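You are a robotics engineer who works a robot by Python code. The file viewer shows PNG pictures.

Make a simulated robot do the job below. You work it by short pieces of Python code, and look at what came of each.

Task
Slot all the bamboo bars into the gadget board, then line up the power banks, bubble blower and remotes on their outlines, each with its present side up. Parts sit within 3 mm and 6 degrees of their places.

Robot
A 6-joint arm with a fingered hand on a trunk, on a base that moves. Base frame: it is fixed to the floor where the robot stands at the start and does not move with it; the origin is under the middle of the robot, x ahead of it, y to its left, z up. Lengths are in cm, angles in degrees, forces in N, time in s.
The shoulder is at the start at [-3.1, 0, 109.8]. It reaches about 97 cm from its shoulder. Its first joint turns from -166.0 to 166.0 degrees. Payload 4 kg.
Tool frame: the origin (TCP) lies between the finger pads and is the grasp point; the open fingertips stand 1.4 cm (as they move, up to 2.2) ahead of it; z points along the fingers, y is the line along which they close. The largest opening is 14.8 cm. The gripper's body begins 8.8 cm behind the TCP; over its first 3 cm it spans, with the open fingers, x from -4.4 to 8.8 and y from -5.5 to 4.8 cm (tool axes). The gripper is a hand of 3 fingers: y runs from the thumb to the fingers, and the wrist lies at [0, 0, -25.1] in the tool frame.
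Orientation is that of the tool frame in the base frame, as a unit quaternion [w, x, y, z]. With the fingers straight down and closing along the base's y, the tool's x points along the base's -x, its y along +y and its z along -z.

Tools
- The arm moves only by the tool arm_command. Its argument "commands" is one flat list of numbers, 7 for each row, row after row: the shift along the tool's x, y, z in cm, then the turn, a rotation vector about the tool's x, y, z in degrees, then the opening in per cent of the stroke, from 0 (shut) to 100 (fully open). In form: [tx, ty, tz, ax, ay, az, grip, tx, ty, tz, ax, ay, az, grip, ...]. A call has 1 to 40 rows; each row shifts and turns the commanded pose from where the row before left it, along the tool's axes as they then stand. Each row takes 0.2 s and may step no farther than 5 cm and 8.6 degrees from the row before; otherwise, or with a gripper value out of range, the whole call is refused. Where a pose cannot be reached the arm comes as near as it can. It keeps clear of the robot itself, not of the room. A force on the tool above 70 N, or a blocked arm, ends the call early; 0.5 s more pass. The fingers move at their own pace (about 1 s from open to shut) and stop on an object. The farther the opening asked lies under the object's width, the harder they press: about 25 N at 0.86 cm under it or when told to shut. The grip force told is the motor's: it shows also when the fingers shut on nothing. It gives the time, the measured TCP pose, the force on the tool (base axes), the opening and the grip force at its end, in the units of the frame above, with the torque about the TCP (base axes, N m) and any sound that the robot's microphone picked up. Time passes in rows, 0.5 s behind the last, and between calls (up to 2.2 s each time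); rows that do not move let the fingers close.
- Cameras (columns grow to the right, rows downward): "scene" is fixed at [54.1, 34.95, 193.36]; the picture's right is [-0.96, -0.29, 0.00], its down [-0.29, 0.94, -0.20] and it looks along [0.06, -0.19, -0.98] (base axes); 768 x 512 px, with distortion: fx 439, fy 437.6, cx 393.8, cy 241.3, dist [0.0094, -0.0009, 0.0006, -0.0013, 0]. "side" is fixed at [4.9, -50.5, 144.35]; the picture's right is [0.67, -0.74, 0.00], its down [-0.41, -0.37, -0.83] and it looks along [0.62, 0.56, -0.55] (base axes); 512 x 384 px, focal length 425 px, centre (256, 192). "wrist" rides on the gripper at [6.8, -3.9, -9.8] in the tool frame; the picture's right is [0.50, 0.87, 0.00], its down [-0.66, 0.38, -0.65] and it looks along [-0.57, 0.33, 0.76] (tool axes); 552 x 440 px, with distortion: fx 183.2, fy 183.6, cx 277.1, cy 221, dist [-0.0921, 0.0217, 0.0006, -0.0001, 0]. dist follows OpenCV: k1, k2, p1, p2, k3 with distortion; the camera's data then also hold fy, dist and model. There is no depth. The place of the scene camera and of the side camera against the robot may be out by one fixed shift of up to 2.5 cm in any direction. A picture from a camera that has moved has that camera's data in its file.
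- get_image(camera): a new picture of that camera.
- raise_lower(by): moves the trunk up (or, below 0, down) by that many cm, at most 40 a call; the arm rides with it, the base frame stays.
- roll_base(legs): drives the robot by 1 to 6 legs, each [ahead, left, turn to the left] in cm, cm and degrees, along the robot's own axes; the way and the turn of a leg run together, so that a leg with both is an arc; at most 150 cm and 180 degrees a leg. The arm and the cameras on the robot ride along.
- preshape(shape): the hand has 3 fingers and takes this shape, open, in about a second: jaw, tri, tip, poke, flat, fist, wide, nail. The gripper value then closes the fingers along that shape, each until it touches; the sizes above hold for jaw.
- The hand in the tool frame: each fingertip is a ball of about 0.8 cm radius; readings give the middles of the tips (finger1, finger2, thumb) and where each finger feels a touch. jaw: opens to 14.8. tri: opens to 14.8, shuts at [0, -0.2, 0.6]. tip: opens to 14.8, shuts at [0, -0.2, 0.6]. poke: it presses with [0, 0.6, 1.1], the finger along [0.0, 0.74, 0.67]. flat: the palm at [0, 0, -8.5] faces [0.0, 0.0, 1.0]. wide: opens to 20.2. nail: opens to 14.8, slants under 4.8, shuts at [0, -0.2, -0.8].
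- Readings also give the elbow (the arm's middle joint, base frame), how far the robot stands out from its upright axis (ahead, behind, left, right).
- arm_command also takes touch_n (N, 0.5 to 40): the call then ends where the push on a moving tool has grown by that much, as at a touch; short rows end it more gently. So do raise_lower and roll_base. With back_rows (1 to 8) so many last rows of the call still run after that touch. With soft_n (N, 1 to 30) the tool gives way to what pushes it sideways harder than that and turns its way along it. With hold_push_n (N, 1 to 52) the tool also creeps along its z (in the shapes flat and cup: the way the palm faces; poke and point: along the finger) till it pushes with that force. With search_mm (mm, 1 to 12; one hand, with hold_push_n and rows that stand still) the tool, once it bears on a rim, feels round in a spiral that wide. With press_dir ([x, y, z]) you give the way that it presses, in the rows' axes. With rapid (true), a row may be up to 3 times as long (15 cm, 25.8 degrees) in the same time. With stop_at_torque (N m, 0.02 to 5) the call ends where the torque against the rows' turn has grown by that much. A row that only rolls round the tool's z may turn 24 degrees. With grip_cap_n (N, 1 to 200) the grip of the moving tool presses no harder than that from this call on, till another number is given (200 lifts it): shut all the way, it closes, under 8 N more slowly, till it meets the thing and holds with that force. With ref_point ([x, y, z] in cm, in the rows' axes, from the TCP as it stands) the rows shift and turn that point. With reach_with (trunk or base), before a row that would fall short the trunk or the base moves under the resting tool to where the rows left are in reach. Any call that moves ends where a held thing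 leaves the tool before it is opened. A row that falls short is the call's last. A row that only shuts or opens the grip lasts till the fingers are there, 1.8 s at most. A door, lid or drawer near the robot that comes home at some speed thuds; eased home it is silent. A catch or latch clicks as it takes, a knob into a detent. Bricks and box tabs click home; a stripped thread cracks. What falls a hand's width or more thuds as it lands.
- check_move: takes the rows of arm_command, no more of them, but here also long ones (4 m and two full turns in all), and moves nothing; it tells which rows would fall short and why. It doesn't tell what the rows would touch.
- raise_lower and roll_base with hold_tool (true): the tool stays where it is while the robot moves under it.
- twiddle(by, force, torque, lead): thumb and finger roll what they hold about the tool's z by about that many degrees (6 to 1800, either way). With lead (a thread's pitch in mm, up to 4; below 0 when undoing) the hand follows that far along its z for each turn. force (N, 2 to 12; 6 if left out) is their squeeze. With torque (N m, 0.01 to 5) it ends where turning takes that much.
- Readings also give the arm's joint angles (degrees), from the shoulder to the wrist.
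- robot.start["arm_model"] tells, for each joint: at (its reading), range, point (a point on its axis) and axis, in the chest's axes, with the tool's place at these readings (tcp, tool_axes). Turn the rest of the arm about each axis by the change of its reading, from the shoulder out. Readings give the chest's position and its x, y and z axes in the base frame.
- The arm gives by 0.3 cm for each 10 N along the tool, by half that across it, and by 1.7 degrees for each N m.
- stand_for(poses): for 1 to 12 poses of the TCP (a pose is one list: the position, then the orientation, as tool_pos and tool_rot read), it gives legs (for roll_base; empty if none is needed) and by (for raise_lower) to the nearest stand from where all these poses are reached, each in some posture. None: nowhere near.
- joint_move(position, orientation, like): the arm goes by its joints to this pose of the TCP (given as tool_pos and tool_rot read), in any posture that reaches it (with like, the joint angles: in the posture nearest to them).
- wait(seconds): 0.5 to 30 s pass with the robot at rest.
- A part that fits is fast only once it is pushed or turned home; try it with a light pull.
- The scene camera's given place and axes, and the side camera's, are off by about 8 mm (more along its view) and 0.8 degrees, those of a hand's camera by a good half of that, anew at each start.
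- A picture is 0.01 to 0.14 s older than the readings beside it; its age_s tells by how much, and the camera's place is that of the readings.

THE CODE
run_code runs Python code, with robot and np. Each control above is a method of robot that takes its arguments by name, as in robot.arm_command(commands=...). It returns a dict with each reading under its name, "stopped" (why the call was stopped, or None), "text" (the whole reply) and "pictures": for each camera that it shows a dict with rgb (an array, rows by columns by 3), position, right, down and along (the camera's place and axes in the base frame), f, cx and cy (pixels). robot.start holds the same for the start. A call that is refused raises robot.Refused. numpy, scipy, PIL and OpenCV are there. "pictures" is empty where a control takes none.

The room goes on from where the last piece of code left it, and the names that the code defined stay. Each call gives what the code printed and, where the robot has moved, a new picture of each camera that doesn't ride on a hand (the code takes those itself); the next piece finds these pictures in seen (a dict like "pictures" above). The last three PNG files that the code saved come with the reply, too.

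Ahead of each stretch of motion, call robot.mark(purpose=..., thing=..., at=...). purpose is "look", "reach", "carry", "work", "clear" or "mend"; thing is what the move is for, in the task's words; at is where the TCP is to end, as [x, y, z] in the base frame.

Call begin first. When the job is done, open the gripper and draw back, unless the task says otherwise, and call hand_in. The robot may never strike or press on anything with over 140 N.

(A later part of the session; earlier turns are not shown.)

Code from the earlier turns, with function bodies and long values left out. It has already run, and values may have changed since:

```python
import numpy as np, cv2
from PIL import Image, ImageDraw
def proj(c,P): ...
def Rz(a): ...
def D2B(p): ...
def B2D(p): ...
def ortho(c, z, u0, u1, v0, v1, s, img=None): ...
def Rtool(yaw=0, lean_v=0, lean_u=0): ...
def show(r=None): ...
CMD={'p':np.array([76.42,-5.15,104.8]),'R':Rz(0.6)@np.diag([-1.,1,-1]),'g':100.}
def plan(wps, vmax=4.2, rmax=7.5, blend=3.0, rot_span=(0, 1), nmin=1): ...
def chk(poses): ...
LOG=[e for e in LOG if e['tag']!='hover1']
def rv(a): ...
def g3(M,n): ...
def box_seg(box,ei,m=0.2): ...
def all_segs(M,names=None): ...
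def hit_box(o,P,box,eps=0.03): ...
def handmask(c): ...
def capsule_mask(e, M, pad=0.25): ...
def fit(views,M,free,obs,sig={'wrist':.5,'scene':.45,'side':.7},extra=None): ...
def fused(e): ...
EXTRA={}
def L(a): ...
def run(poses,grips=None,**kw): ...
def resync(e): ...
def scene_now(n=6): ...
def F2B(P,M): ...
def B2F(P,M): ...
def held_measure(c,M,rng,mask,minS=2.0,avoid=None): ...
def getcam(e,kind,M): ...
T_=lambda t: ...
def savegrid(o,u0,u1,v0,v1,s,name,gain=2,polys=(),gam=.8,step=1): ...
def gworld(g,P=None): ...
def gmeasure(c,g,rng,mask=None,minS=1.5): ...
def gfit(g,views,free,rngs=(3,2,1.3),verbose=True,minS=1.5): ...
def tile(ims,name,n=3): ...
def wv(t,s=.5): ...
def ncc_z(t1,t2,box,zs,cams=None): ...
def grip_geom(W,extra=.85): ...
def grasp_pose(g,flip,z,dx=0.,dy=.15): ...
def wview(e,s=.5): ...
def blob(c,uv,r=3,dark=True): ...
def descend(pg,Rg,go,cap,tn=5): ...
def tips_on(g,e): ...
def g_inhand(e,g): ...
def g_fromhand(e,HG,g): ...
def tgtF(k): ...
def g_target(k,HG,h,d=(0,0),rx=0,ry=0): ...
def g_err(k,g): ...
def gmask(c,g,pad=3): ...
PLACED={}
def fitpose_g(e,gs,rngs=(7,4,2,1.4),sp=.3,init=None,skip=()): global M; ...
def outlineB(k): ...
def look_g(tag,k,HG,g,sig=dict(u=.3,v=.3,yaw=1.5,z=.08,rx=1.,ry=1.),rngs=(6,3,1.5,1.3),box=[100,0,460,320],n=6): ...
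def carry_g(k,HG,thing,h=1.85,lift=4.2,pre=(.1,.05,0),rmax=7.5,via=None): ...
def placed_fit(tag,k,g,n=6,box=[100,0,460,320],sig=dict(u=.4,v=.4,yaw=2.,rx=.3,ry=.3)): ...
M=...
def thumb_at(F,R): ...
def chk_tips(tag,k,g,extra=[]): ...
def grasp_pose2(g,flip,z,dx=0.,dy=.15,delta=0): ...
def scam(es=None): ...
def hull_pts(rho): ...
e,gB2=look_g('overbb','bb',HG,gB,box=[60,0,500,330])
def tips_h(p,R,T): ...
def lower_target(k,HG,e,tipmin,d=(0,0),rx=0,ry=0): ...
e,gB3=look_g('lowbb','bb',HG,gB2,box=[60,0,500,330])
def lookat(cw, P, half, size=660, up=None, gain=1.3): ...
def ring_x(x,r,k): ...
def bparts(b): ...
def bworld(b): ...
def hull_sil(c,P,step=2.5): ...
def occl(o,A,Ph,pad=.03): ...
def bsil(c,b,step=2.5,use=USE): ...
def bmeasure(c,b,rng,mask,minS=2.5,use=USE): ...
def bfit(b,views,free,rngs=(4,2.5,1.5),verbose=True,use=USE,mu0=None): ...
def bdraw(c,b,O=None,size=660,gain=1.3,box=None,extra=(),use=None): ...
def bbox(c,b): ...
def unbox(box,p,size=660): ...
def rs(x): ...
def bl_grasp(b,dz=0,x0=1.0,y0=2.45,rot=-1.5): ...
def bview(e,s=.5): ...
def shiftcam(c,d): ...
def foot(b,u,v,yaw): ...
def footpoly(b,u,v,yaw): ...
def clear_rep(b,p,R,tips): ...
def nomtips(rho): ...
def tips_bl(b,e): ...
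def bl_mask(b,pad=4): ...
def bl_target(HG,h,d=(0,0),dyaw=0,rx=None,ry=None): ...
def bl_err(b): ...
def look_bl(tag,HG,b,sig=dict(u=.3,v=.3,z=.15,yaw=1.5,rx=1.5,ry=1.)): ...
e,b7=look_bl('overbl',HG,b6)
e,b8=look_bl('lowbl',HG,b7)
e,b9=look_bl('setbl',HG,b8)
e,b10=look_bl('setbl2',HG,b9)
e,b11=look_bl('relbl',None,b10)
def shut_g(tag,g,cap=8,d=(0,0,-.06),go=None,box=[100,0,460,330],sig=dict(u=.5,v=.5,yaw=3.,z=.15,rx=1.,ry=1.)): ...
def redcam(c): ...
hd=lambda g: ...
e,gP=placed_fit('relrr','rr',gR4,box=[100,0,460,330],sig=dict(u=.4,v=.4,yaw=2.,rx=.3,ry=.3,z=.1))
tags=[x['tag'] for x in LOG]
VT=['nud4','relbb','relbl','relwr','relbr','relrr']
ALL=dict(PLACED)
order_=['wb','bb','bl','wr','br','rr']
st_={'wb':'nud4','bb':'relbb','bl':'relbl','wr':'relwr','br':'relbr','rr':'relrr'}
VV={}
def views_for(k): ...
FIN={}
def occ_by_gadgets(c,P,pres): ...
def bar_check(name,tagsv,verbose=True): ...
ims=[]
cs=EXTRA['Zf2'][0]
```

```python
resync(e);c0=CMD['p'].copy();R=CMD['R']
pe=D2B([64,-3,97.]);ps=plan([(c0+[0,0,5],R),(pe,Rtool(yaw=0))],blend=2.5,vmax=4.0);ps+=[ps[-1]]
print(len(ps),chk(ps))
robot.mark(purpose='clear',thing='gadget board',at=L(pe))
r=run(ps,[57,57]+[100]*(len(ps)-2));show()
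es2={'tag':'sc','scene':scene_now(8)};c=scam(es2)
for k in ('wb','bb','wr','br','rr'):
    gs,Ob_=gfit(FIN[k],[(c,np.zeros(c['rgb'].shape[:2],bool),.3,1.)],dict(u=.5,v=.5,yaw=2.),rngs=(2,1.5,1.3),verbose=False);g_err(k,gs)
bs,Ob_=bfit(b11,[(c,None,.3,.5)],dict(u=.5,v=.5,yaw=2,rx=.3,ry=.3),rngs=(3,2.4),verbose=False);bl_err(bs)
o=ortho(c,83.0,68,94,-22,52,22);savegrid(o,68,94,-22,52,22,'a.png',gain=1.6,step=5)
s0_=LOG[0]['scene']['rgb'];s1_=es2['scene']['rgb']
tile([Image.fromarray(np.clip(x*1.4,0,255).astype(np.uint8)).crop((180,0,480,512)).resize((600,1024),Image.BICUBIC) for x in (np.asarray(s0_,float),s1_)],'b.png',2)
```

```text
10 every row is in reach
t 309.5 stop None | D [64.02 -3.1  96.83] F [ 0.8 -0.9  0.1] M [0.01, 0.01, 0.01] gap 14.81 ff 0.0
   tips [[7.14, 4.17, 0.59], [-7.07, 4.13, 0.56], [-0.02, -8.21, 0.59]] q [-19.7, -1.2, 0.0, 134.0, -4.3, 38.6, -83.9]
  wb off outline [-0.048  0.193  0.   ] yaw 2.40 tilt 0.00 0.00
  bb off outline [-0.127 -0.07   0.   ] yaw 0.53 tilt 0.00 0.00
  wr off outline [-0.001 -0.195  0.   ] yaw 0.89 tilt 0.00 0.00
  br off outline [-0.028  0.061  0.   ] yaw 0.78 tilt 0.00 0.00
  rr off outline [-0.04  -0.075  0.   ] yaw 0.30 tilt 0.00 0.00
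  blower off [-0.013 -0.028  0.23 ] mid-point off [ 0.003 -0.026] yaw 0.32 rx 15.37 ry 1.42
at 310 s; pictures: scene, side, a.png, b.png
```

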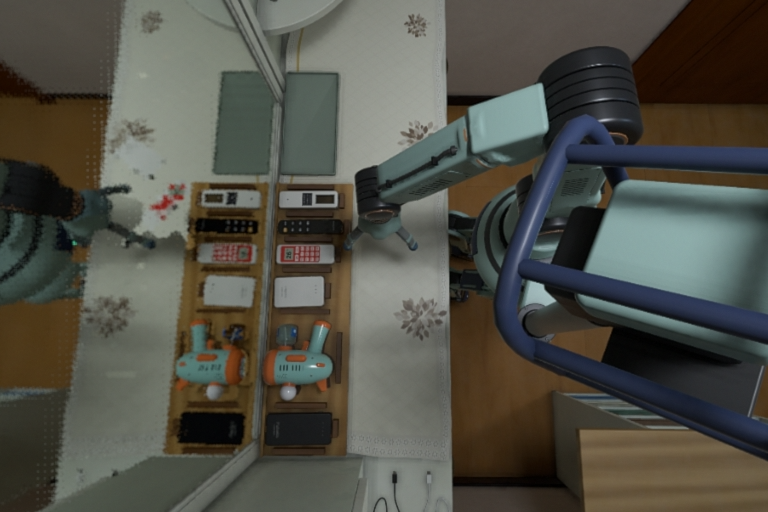

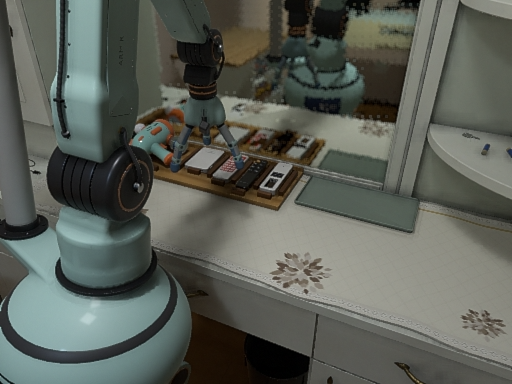

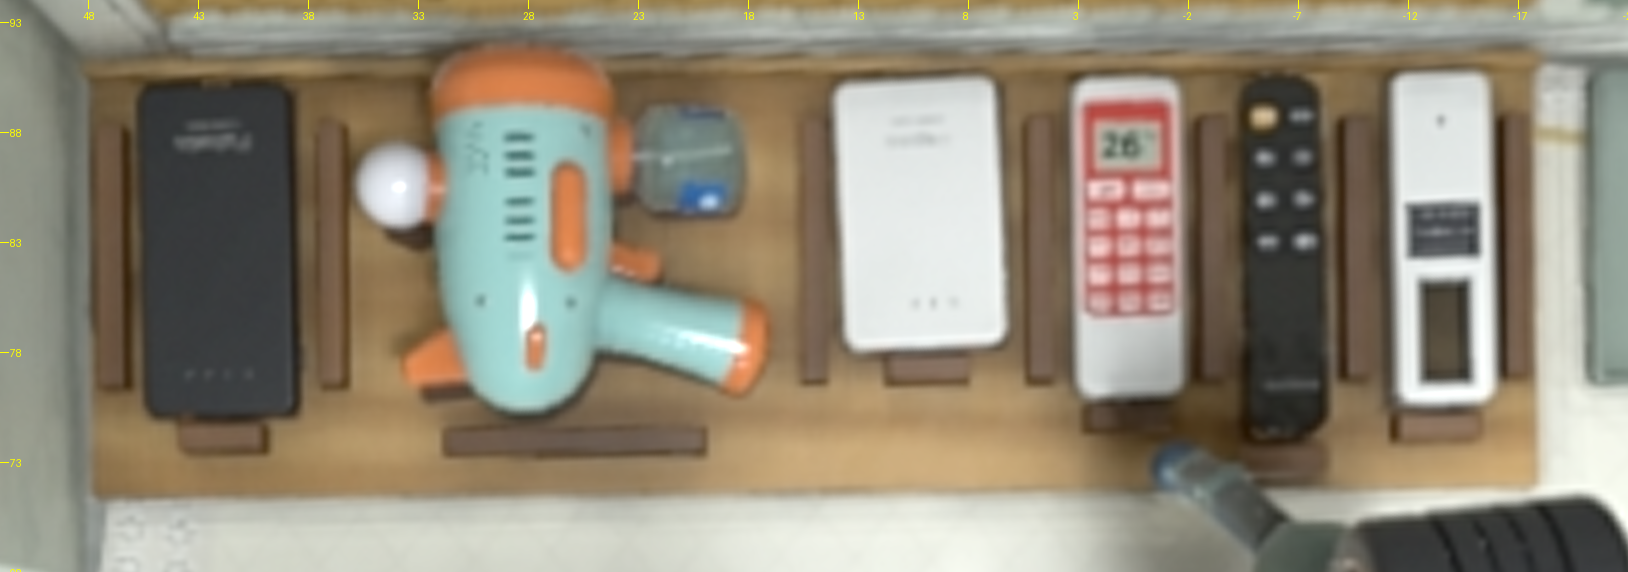

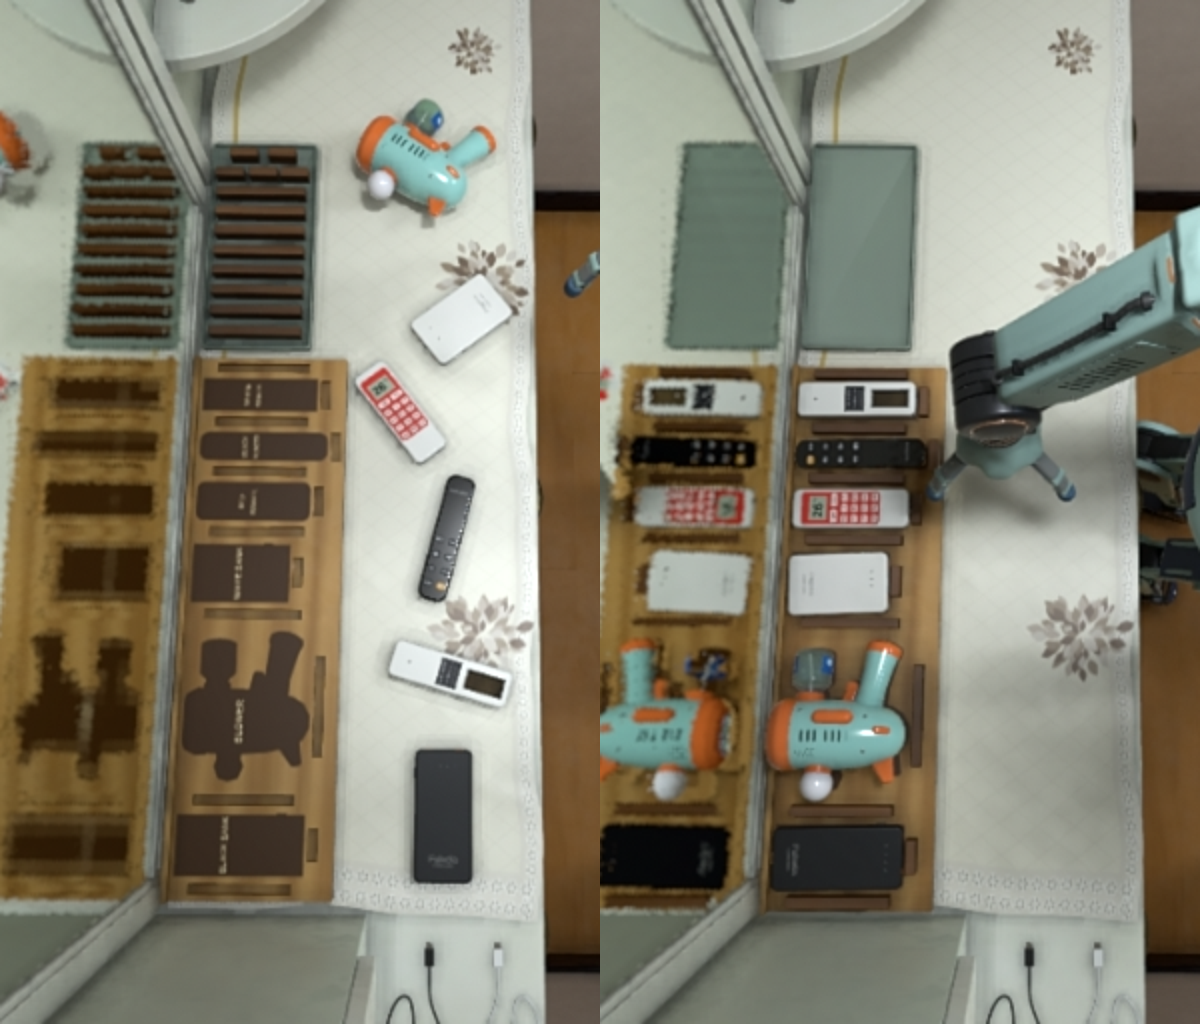

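Request:
hand_in()

```text
Handed in.
```

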